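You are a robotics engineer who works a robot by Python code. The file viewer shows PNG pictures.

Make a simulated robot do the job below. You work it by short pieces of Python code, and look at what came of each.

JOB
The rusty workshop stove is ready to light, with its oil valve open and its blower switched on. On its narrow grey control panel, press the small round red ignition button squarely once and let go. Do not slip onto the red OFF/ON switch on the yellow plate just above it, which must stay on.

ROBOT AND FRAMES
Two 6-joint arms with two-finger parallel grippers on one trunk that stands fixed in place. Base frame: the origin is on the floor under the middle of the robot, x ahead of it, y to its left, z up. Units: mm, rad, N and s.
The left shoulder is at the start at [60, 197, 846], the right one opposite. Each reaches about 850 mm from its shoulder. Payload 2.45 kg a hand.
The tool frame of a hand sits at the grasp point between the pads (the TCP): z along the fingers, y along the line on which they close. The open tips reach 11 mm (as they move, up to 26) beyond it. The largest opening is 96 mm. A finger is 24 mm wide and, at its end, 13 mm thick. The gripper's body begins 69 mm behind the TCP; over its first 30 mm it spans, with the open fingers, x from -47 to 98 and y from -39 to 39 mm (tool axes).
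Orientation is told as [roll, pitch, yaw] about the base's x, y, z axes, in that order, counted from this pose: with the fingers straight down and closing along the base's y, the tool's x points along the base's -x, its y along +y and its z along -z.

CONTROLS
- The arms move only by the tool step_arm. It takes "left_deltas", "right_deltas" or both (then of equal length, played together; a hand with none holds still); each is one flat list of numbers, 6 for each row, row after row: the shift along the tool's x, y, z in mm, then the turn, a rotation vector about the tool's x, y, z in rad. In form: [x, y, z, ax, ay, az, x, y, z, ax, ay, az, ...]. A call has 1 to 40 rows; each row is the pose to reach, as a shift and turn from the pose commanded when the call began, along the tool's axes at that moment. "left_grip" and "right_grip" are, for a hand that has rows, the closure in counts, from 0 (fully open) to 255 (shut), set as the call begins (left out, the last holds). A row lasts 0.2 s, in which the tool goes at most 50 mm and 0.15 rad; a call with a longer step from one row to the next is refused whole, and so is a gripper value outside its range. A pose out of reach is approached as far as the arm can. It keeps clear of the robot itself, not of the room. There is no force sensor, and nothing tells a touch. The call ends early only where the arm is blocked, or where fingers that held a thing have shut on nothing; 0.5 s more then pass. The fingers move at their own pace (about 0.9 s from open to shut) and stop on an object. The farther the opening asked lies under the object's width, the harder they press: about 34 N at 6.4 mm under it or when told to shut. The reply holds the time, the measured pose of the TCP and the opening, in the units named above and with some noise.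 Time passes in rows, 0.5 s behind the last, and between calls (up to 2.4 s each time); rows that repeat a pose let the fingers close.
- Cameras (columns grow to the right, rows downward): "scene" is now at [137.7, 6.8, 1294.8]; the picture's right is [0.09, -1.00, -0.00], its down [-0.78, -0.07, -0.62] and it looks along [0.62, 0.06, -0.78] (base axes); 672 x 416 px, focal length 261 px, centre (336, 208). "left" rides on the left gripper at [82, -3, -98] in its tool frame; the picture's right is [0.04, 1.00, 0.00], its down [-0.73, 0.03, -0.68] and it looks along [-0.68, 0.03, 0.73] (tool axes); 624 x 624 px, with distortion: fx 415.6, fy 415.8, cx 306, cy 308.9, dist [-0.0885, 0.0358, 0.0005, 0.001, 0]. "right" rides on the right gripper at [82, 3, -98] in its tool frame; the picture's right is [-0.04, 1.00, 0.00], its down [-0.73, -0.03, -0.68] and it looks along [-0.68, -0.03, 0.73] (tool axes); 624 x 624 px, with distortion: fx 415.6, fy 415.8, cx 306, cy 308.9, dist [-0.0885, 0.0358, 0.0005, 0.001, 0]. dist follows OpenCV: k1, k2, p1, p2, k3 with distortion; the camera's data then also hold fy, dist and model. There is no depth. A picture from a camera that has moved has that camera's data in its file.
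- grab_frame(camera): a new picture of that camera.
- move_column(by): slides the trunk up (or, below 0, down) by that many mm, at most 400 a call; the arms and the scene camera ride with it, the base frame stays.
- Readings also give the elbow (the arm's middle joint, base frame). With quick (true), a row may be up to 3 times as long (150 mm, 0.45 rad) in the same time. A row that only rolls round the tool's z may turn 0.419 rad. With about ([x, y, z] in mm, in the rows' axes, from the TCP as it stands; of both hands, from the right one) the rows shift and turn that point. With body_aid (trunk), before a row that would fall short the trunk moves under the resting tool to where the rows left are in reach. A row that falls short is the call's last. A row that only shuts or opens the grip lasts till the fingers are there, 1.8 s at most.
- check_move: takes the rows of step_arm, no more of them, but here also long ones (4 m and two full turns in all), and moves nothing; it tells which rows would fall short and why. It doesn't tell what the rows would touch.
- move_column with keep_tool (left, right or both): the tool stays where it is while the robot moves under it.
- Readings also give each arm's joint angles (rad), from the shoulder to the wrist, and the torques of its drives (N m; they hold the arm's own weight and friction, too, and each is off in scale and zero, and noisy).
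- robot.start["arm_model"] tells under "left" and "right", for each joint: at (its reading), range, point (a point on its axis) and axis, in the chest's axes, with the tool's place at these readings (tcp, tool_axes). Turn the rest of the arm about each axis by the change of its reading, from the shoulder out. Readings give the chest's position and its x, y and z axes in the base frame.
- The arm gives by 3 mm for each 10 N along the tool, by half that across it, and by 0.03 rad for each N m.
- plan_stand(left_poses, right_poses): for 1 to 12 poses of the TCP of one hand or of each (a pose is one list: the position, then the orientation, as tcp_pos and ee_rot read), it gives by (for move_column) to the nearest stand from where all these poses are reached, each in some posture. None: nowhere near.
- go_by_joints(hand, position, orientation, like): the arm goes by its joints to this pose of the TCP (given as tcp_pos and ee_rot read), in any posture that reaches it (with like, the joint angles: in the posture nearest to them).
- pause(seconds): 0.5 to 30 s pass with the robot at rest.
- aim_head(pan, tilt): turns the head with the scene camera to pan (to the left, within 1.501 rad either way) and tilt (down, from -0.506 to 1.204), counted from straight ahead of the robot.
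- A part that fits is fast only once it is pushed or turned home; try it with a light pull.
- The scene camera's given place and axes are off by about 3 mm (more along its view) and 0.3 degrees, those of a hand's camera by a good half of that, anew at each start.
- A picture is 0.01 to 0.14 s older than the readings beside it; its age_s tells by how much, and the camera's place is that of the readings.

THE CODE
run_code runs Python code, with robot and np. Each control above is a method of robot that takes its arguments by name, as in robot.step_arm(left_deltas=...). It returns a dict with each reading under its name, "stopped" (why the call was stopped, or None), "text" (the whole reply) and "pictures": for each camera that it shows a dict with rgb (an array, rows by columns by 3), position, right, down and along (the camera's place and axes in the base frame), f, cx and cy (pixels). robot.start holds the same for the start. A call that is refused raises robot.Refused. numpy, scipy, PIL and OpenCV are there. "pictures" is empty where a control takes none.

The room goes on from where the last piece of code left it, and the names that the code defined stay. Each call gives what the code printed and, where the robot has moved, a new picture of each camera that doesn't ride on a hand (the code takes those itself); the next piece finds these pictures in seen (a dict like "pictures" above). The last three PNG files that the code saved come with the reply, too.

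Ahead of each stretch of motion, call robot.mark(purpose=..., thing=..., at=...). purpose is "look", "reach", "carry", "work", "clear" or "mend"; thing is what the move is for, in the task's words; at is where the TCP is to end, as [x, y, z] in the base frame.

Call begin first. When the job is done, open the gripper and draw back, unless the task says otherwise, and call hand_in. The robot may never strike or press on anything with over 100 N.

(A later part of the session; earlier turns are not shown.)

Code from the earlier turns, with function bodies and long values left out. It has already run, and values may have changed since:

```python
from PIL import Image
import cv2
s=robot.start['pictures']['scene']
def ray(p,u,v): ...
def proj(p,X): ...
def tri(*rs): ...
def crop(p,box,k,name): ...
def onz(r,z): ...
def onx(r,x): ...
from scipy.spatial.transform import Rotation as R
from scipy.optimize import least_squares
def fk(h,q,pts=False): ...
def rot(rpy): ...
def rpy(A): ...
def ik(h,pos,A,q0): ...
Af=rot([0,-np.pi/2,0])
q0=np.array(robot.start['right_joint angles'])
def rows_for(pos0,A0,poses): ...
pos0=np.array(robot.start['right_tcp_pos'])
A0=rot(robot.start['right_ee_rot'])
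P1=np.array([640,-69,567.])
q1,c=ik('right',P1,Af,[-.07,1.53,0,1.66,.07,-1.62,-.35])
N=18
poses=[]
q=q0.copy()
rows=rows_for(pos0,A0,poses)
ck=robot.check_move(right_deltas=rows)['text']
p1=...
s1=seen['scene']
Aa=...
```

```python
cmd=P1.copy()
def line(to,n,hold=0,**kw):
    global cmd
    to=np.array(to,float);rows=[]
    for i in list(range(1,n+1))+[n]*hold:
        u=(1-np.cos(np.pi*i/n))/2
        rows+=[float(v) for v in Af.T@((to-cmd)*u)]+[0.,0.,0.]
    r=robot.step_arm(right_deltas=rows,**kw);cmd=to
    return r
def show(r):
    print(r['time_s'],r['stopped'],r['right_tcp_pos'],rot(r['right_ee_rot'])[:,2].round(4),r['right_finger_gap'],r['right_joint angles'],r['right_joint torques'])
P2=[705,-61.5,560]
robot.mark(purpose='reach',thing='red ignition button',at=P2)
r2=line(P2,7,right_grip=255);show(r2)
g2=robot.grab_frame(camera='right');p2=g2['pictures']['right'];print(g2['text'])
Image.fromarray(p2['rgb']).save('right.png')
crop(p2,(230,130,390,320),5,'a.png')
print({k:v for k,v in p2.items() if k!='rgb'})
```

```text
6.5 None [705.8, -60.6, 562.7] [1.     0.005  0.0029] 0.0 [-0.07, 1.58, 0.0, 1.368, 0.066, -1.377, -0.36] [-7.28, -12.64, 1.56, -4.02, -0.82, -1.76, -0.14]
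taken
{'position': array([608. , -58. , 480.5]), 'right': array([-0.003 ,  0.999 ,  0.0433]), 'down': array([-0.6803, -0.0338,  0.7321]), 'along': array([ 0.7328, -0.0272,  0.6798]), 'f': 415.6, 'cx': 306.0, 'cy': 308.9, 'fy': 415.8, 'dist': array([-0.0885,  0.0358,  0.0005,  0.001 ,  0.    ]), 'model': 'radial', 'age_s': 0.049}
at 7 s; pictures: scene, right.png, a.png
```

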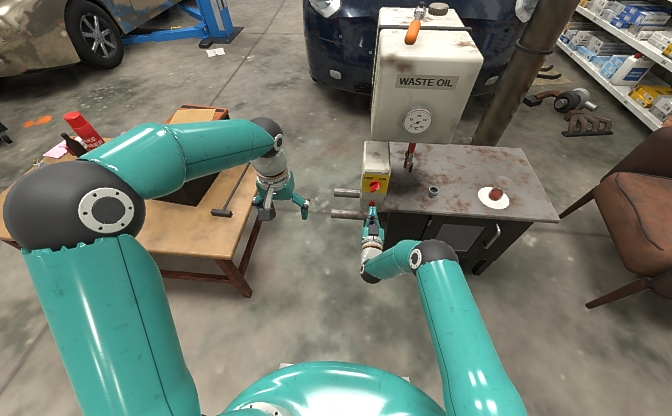

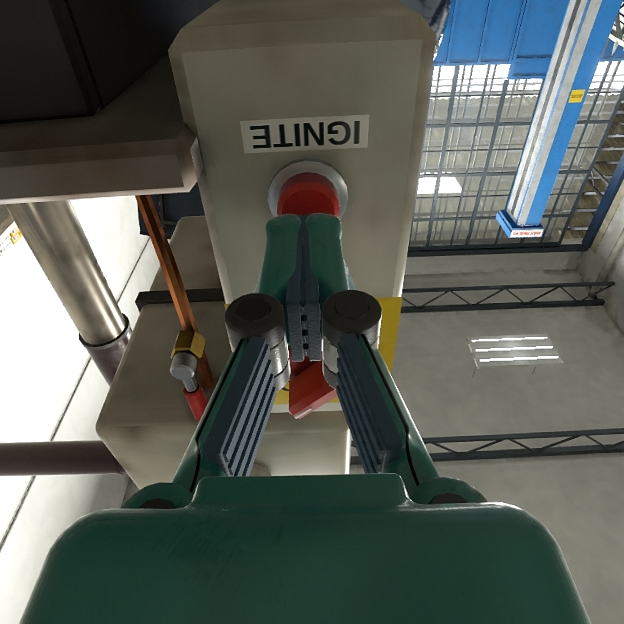

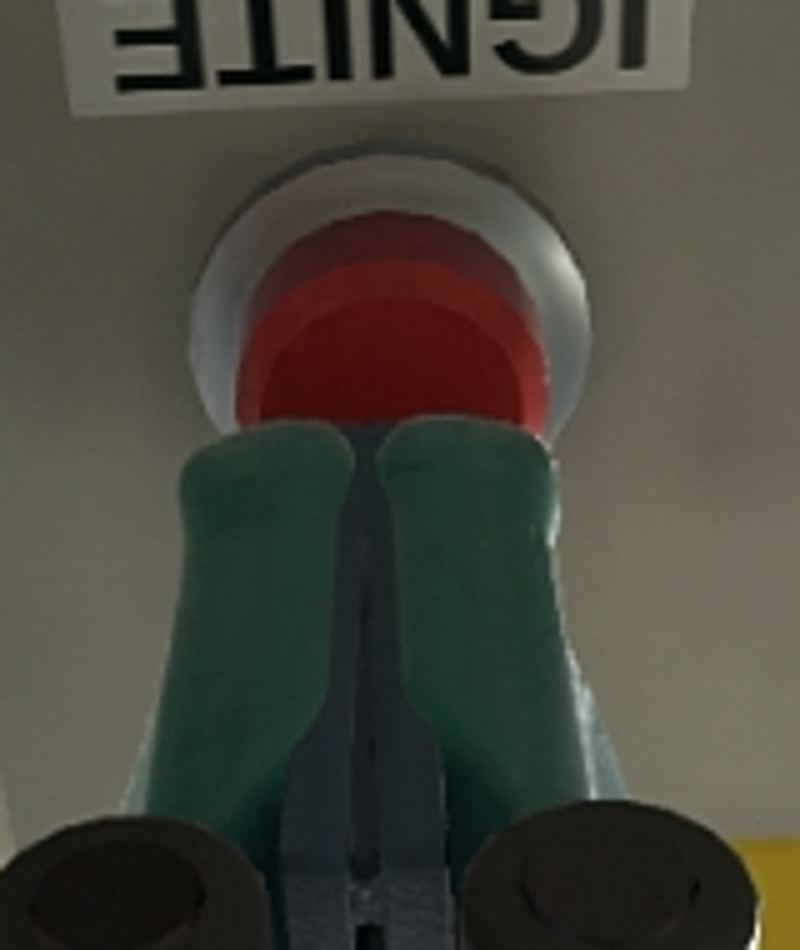

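```python
off=-.5
C=lambda x,y:ray(p2,230+x/5+off,130+y/5+off)
print('label',tri(C(72,117),Aa(97,322)),tri(C(689,86),Aa(846,285)))
print('face low edge',tri(C(392,298),Aa(484,521)))
print('chamfer low edge',tri(C(392,258),Aa(484,477)))
print('bezel inner low',tri(C(390,210),Aa(482,438)))
print('bezel outer low',tri(C(388,154),Aa(480,360)))
for x in (744,746,748):
    print(x,'face',[onx(Aa(*a),x).round(1) for a in [(484,521),(484,838),(320,690),(648,680)]],[onx(C(*a),x).round(1) for a in [(392,298),(260,410),(522,400)]])
for x in (756,758):
    print(x,'bezel',[onx(Aa(*a),x).round(1) for a in [(480,360),(231,620),(731,600)]],[onx(C(*a),x).round(1) for a in [(388,154),(190,340),(591,325)]])
T=np.array(r2['right_tcp_pos']);At=rot(r2['right_ee_rot'])
o,d=C(366,421);ot=At.T@(o-T);dt=At.T@d
for z in (20,22,24,26): print('tip',ot+dt*(z-ot[2])/dt[2])
print(g2.keys())
```

```text
label (array([767.65415206, -84.92113556, 543.83302895]), [0.3, 0.3]) (array([766.87166249, -37.22913338, 543.37504658]), [0.7, 0.7])
face low edge (array([751.04990511, -60.65936294, 552.2199767 ]), [0.7, 0.7])
chamfer low edge (array([754.3922139 , -60.54891411, 550.61985219]), [0.7, 0.7])
bezel inner low (array([763.30536471, -60.53764695, 550.84943678]), [0.5, 0.5])
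bezel outer low (array([762.74974778, -60.53228397, 546.00609918]), [0.6, 0.6])
744 face [array([744. , -61.5, 549.9]), array([744. , -61.9, 569.1]), array([744. , -71.6, 559.4]), array([744. , -51.8, 559.7])] [array([744. , -59.9, 548.8]), array([744. , -70. , 557.4]), array([744. , -50.7, 557.4])]
746 face [array([746. , -61.5, 550.5]), array([746. , -61.9, 570. ]), array([746. , -71.7, 560.1]), array([746. , -51.7, 560.4])] [array([746. , -59.9, 549.8]), array([746. , -70.1, 558.5]), array([746. , -50.6, 558.5])]
748 face [array([748. , -61.4, 551.1]), array([748. , -61.9, 570.8]), array([748. , -71.8, 560.8]), array([748. , -51.5, 561.1])] [array([748. , -59.9, 550.8]), array([748. , -70.3, 559.6]), array([748. , -50.5, 559.7])]
756 bezel [array([756. , -61.3, 544.1]), array([756. , -77.4, 559. ]), array([756. , -45.8, 559.1])] [array([756. , -59.9, 543.3]), array([756. , -76. , 557.7]), array([756. , -44.7, 557.8])]
758 bezel [array([758. , -61.2, 544.6]), array([758. , -77.5, 559.6]), array([758. , -45.6, 559.8])] [array([758. , -59.9, 544.1]), array([758. , -76.2, 558.7]), array([758. , -44.5, 558.9])]
tip [14.54050955 -1.20996931 20.        ]
tip [13.398551   -1.27584337 22.        ]
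tip [12.25659245 -1.34171742 24.        ]
tip [11.1146339  -1.40759148 26.        ]
dict_keys(['stopped', 'text', 'taken', 'pictures'])
at 7 s; pictures: none, as the robot has not moved
```

```python
G=[robot.grab_frame(camera='right')['pictures']['right'] for _ in range(6)]
for g in G: print(g['position'],g['along'],g['right'])
avg=np.mean([g['rgb'].astype(float) for g in G],0).astype(np.uint8)
print(cv2.phaseCorrelate(cv2.cvtColor(p2['rgb'][100:200,220:400],cv2.COLOR_RGB2GRAY).astype(np.float32),cv2.cvtColor(avg[100:200,220:400],cv2.COLOR_RGB2GRAY).astype(np.float32)))
crop(p2,(230,105,380,225),7,'a.png')
crop(p2,(210,280,420,430),5,'b.png')
crop(seen['scene'],(350,180,400,240),16,'c.png')
```

```text
[608.  -58.  480.5] [ 0.7328 -0.0272  0.6798] [-0.003   0.999   0.0433]
[608.  -58.  480.5] [ 0.7328 -0.0272  0.6798] [-0.003   0.999   0.0433]
[608.  -58.  480.5] [ 0.7328 -0.0272  0.6798] [-0.003   0.999   0.0433]
[608.  -58.  480.5] [ 0.7328 -0.0272  0.6798] [-0.003   0.999   0.0433]
[608.  -58.  480.5] [ 0.7328 -0.0272  0.6798] [-0.003   0.999   0.0433]
[608.  -58.  480.5] [ 0.7328 -0.0272  0.6798] [-0.003   0.999   0.0433]
((0.02009407603713953, 0.015053992404844507), 0.9948798753950331)
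at 7 s; pictures: a.png, b.png, c.png
```

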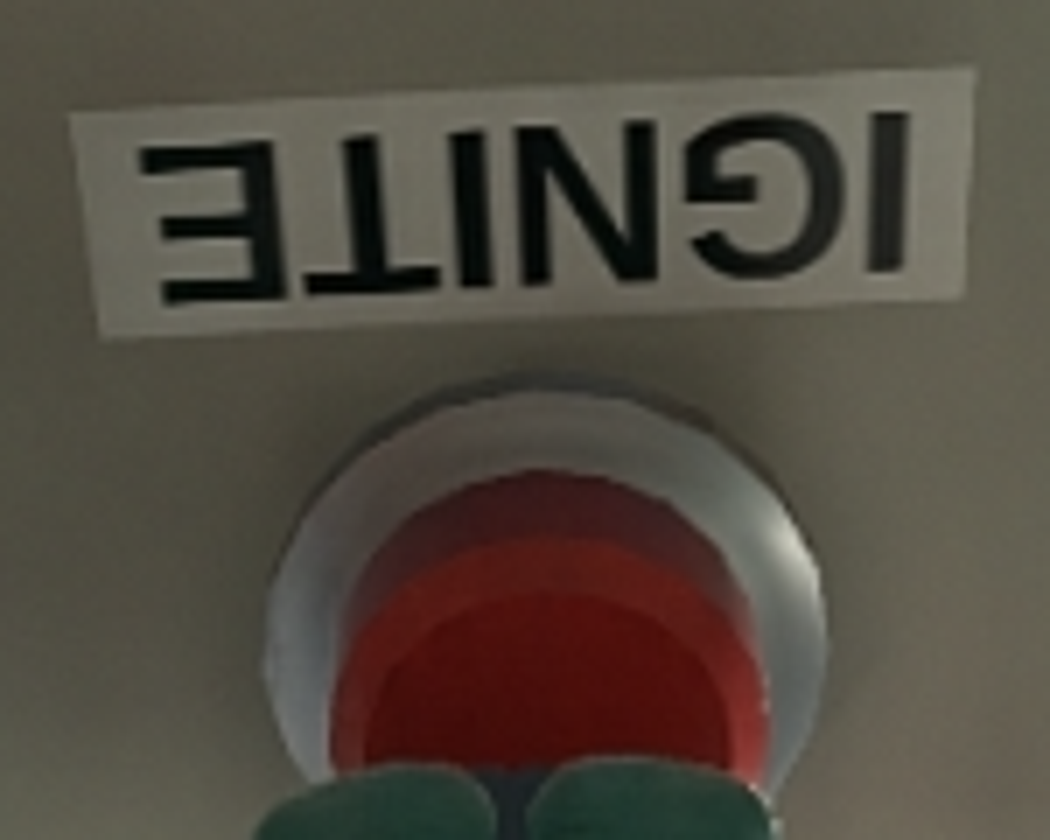

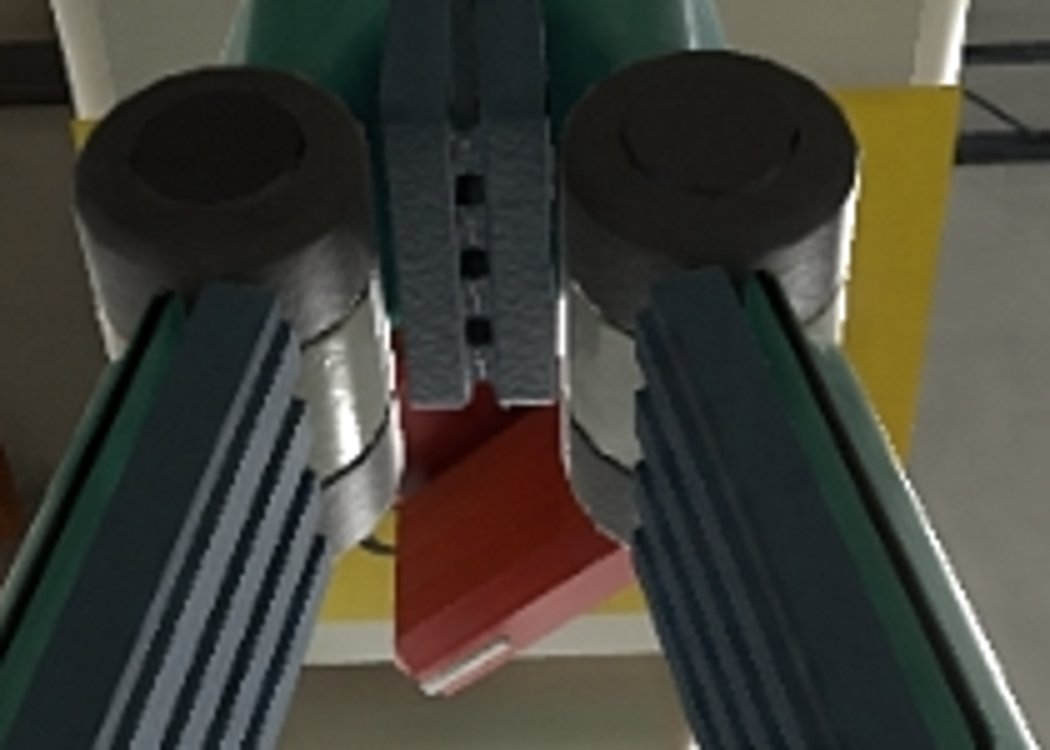

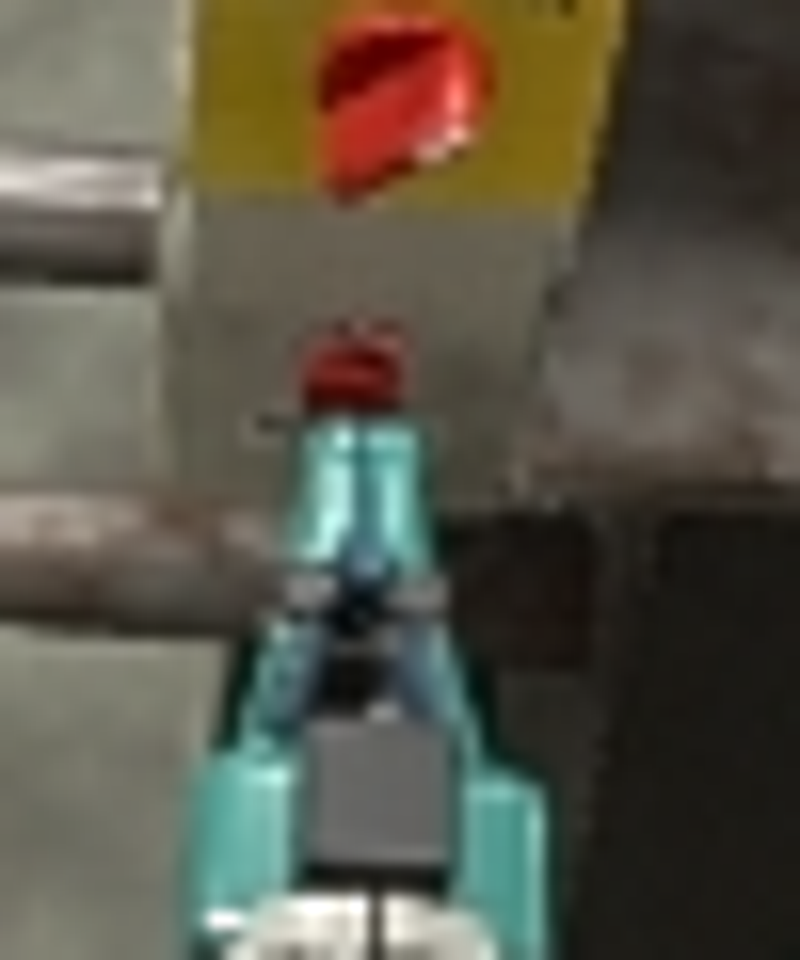

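```python
cams={'s':s,'l':p0_left,'r':p0_right,'1':p1,'2':p2}
pB=lambda x,y:('1',235+x/6-.5,205+y/6-.5)
pA=lambda x,y:('1',260+x/8-.5,50+y/8-.5)
pR=lambda x,y:('r',464+x/5-.5,400+y/5-.5)
pS=lambda x,y:('s',350+x/16-.5,160+y/16-.5)
pL=lambda x,y:('l',x/4-.5,260+y/4-.5)
pD=lambda x,y:('2',230+x/7-.5,105+y/7-.5)
pE=lambda x,y:('2',210+x/5-.5,280+y/5-.5)
obs={'BL':[pB(958,77),pR(650,199),pS(186,512),pE(961,85)],
'BR':[pB(90,116),pS(578,530),pE(70,120)],
'TR':[pB(185,729),pS(636,238)],'TL':[pB(890,702),pS(212,224)],
'N':[pB(292,608),pR(420,587),pS(553,308)],'F2':[pB(722,596),pR(722,577)],
'O':[pB(392,606),pR(492,585),pL(47,616)],
'l1':[pA(857,69),pD(977,66)],'l2':[pA(75,108),pD(69,115)],'l3':[pA(97,322),pD(101,340)],'l4':[pA(846,285),pD(964,297)],
'face_low':[pA(484,521),pD(549,590)],'cham_low':[pA(484,477),pD(548,536)],'bez_in':[pA(482,438),pD(546,469)],'bez_out':[pA(480,360),pD(543,391)],'centre':[pA(484,680),pS(354,720)]}
names=list(obs);ck=list(cams)
X0=np.array([tri(*[ray(cams[c],u,v) for c,u,v in obs[n]])[0] for n in names])
def camadj(c,x):
    p=dict(cams[c]);M=np.array([p['right'],p['down'],p['along']]).T
    e=x[6*ck.index(c):6*ck.index(c)+6].copy()
    if c in 'r12': e=e+x[30:36]
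    p['position']=p['position']+M@e[:3];M=M@R.from_rotvec(e[3:]).as_matrix()
    p['right'],p['down'],p['along']=M.T
    return p
def res(x):
    X=x[38:].reshape(-1,3);cs={c:camadj(c,x) for c in ck};r=[]
    for n,P in zip(names,X):
        for c,u,v in obs[n]: r+=list((proj(cs[c],P)-[u,v])/.4)
    for P in X[:11]: r.append((P[0]-x[36]-x[37]*(P[1]+61))/.4)
    for i,(a,b) in enumerate([(3,.005),(1.8,.003),(.3,.001),(.3,.001),(.3,.001),(1.8,.003)]):
        r+=list(x[6*i:6*i+3]/a)+list(x[6*i+3:6*i+6]/b)
    r+=list((proj(cs['2'],T+At@[11.5,0,25])-[230+366/5-.5,130+421/5-.5])/[.5,3])
    return np.array(r)
rr=least_squares(res,np.r_[np.zeros(36),759,0,X0.ravel()],x_scale='jac')
sd=np.sqrt(np.diag(np.linalg.inv(rr.jac.T@rr.jac)))
print(rr.cost,rr.x[36:38],sd[36:38]);print(rr.x[:36].reshape(6,6).round(4))
for n,P,e in zip(names,rr.x[38:].reshape(-1,3),sd[38:].reshape(-1,3)): print(n,P.round(1),e.round(1))
```

```text
12.86792580194179 [ 7.60011388e+02 -6.42791033e-03] [0.69527223 0.00781497]
[[-2.6209e+00 -4.4890e-01 -4.5030e-01  1.6000e-03 -7.2000e-03  1.2000e-03]
 [ 1.5104e+00  5.2880e-01  9.7450e-01 -3.0000e-04  2.2000e-03 -8.0000e-04]
 [-2.3800e-02 -8.7000e-03  3.2300e-02  0.0000e+00 -3.0000e-04 -1.0000e-04]
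 [ 4.3280e-01 -1.8770e-01 -2.3970e-01  7.0000e-04  7.0000e-04  4.0000e-04]
 [-3.6180e-01  2.0490e-01  2.2750e-01 -5.0000e-04 -4.0000e-04 -0.0000e+00]
 [ 1.7006e+00  3.0660e-01  7.2330e-01  2.0000e-03 -2.0000e-04  3.0000e-03]]
BL [759.6 -15.7 615.7] [0.7 0.4 0.9]
BR [ 760.2 -102.8  616.3] [0.8 0.4 0.9]
TR [ 760.4 -102.6  703.2] [0.9 0.5 1.2]
TL [759.7 -16.  702.5] [0.8 0.5 1.3]
N [760.2 -87.8 683.7] [0.7 0.4 1. ]
F2 [759.9 -37.2 684.2] [0.7 0.4 1. ]
O [760.1 -76.  683.9] [0.7 0.4 1. ]
l1 [759.9 -36.  529.6] [0.8 0.3 0.7]
l2 [760.1 -82.  529.7] [0.8 0.3 0.7]
l3 [760.1 -81.9 541.6] [0.8 0.3 0.7]
l4 [759.9 -36.2 541.5] [0.8 0.3 0.7]
face_low [746.5 -58.7 550.6] [1.5 0.2 0.9]
cham_low [748.9 -58.6 548.7] [1.5 0.2 0.9]
bez_in [757.1 -58.6 548.8] [1.7 0.2 0.9]
bez_out [756.  -58.6 544. ] [1.7 0.2 0.9]
centre [748.7 -59.  560.8] [1.8 0.3 1. ]
at 7 s; pictures: none, as the robot has not moved
```

```python
way=[[707.5,-61.1,559.5],[712.5,-60.3,558.4],[717.5,-59.9,557.9],[721.5,-59.9,557.9],[725,-59.9,557.9],[728,-59.9,557.9],[730,-59.9,557.9]]
rows=[]
for w in way: rows+=[float(v) for v in Af.T@(np.array(w)-cmd)]+[0.,0.,0.]
robot.mark(purpose='work',thing='red ignition button',at=[730,-59,560])
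r3=robot.step_arm(right_deltas=rows);cmd=np.array(way[-1]);show(r3)
p3=robot.grab_frame(camera='right')['pictures']['right']
Image.fromarray(p3['rgb']).save('right.png')
crop(p3,(230,130,390,290),6,'a.png')
```

```text
8.1 None [726.1, -61.2, 559.4] [1.     0.004  0.0019] 0.0 [-0.068, 1.62, 0.0, 1.243, 0.066, -1.292, -0.365] [-8.44, -13.71, 1.7, -7.99, -0.95, -1.41, -0.08]
at 8 s; pictures: scene, right.png, a.png
```

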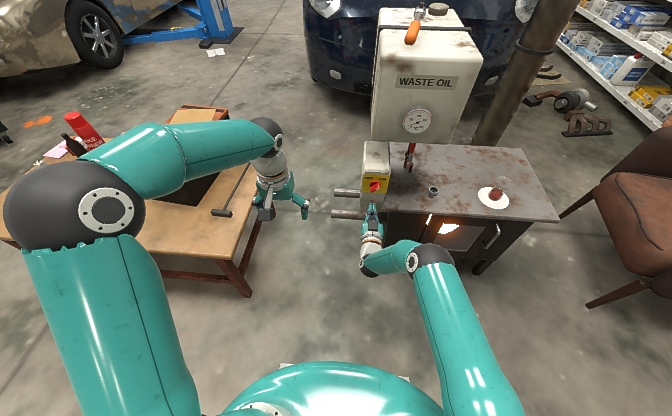

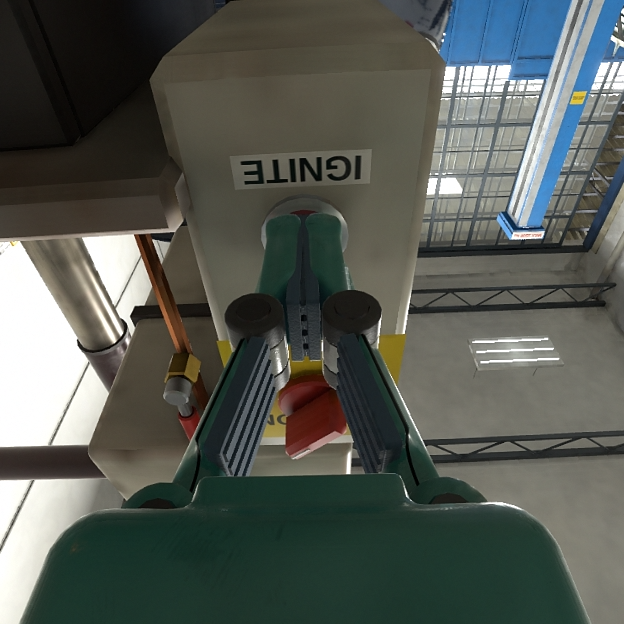

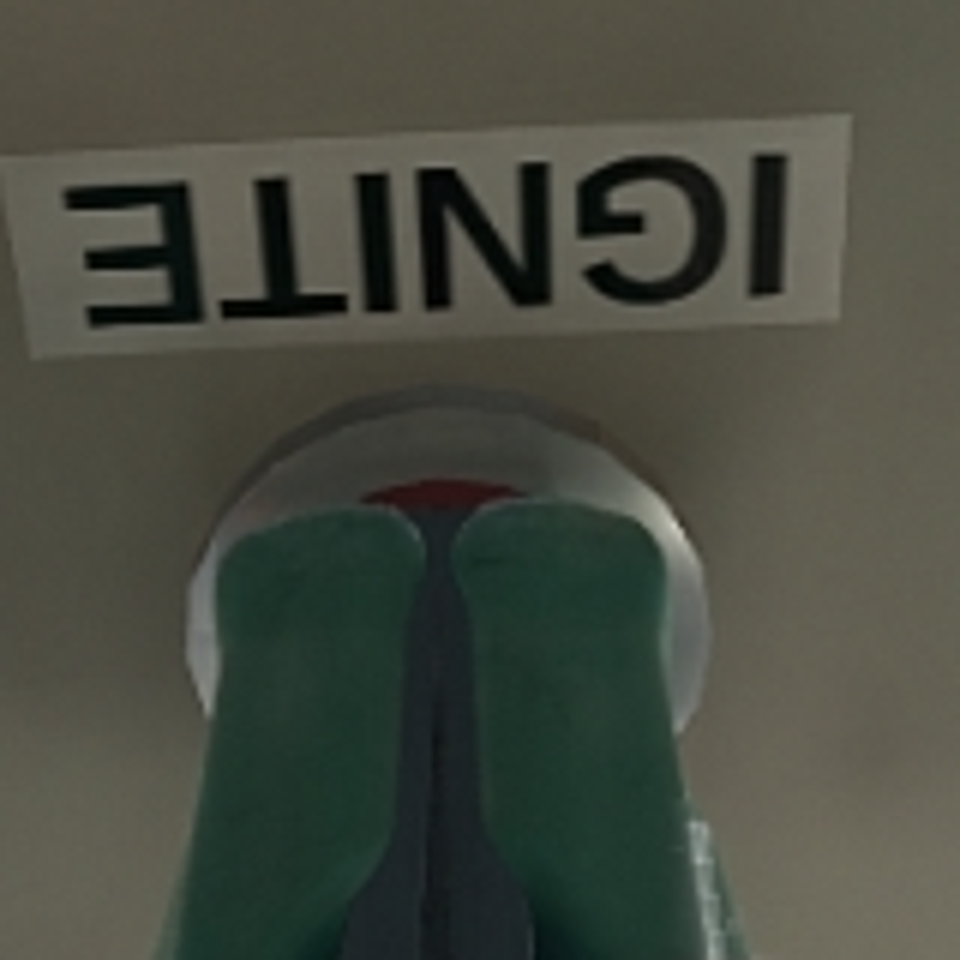

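```python
robot.mark(purpose='clear',thing='red ignition button',at=[615,-60,560])
r4=line([700,-59.9,557.9],3);show(r4)
r5=line([615,-59.9,557.9],6,right_grip=0);show(r5)
p5=robot.grab_frame(camera='right')['pictures']['right']
Image.fromarray(p5['rgb']).save('right.png')
s5=robot.grab_frame(camera='scene')['pictures']['scene']
Image.fromarray(np.vstack([s1['rgb'][130:270,320:580],s5['rgb'][130:270,320:580]])).resize((1040,1120),Image.BICUBIC).save('c.png')
```

```text
9.1 None [698.5, -59.4, 560.7] [1.     0.003  0.0024] 0.0 [-0.073, 1.58, 0.0, 1.391, 0.07, -1.401, -0.358] [-7.59, -11.99, 1.74, -4.51, -0.71, -1.83, -0.12]
10.7 None [615.8, -62.2, 562.3] [ 1.     -0.001   0.0034] 95.9 [-0.093, 1.543, 0.0, 1.726, 0.093, -1.702, -0.333] [-6.1, -10.8, 1.91, -2.58, -0.82, -1.81, -0.12]
at 11 s; pictures: scene, right.png, c.png
```

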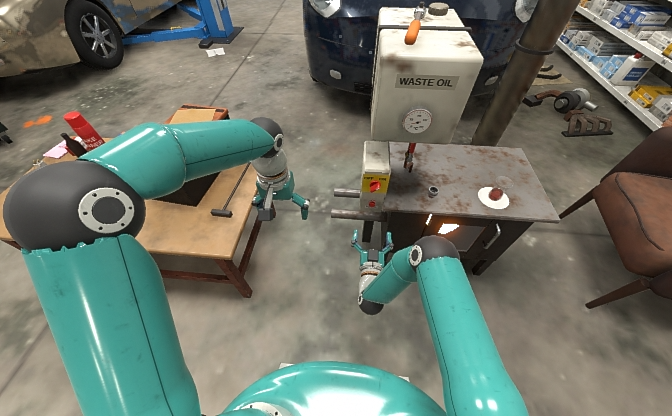

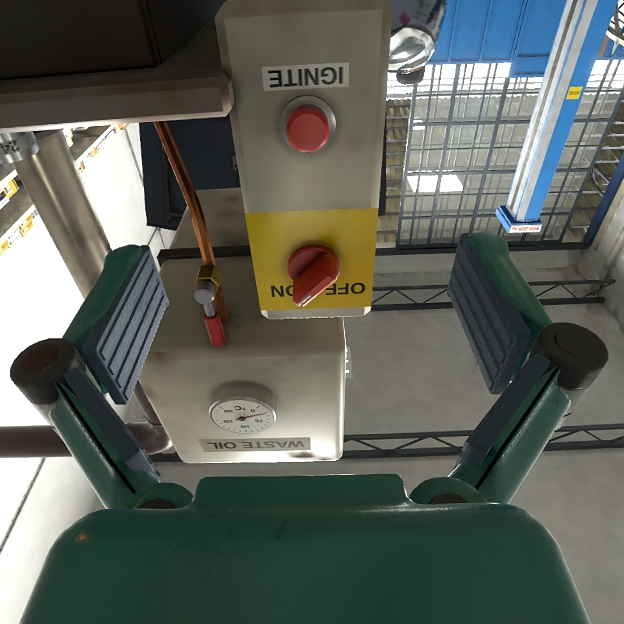

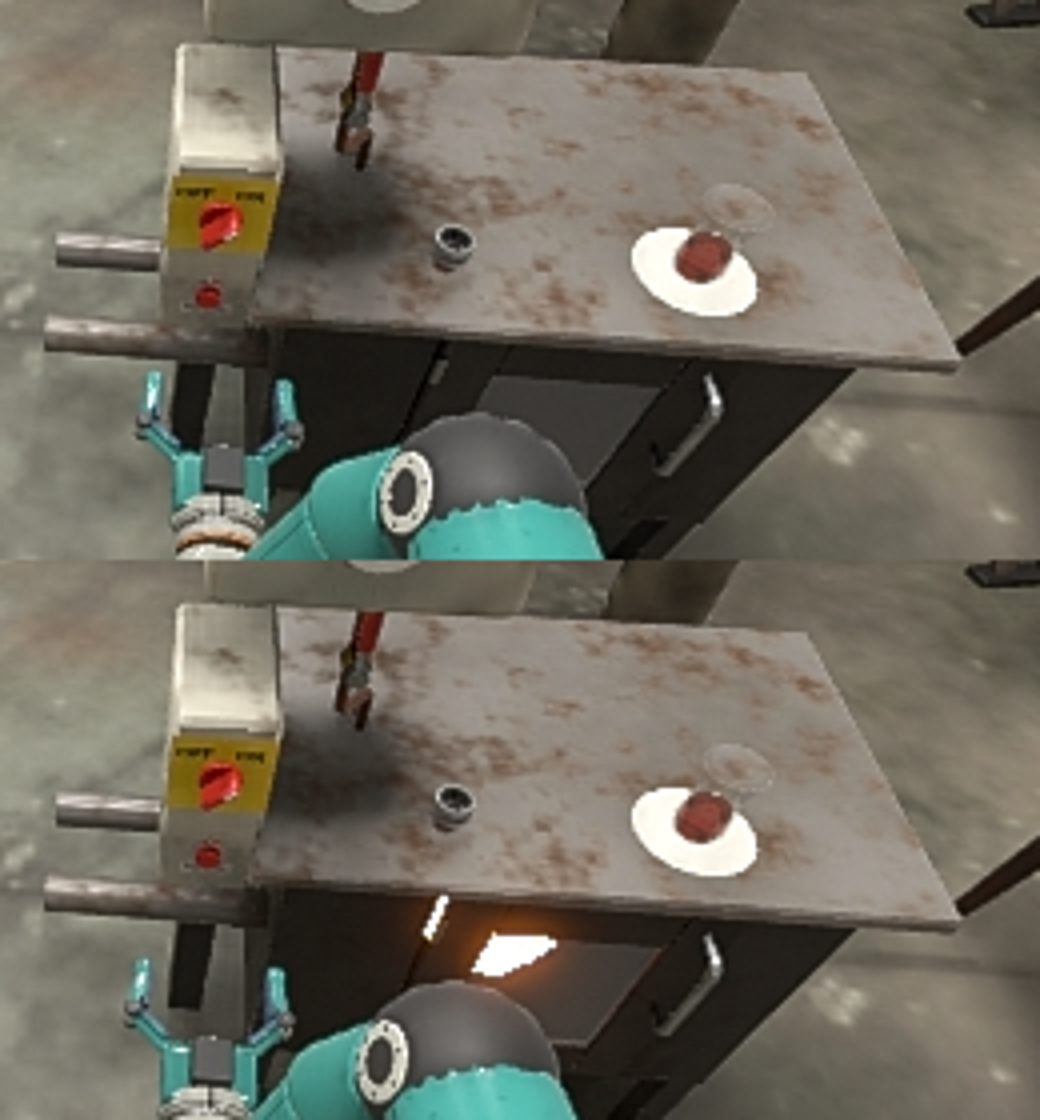

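Request:
hand_in()

```text
Handed in.
```

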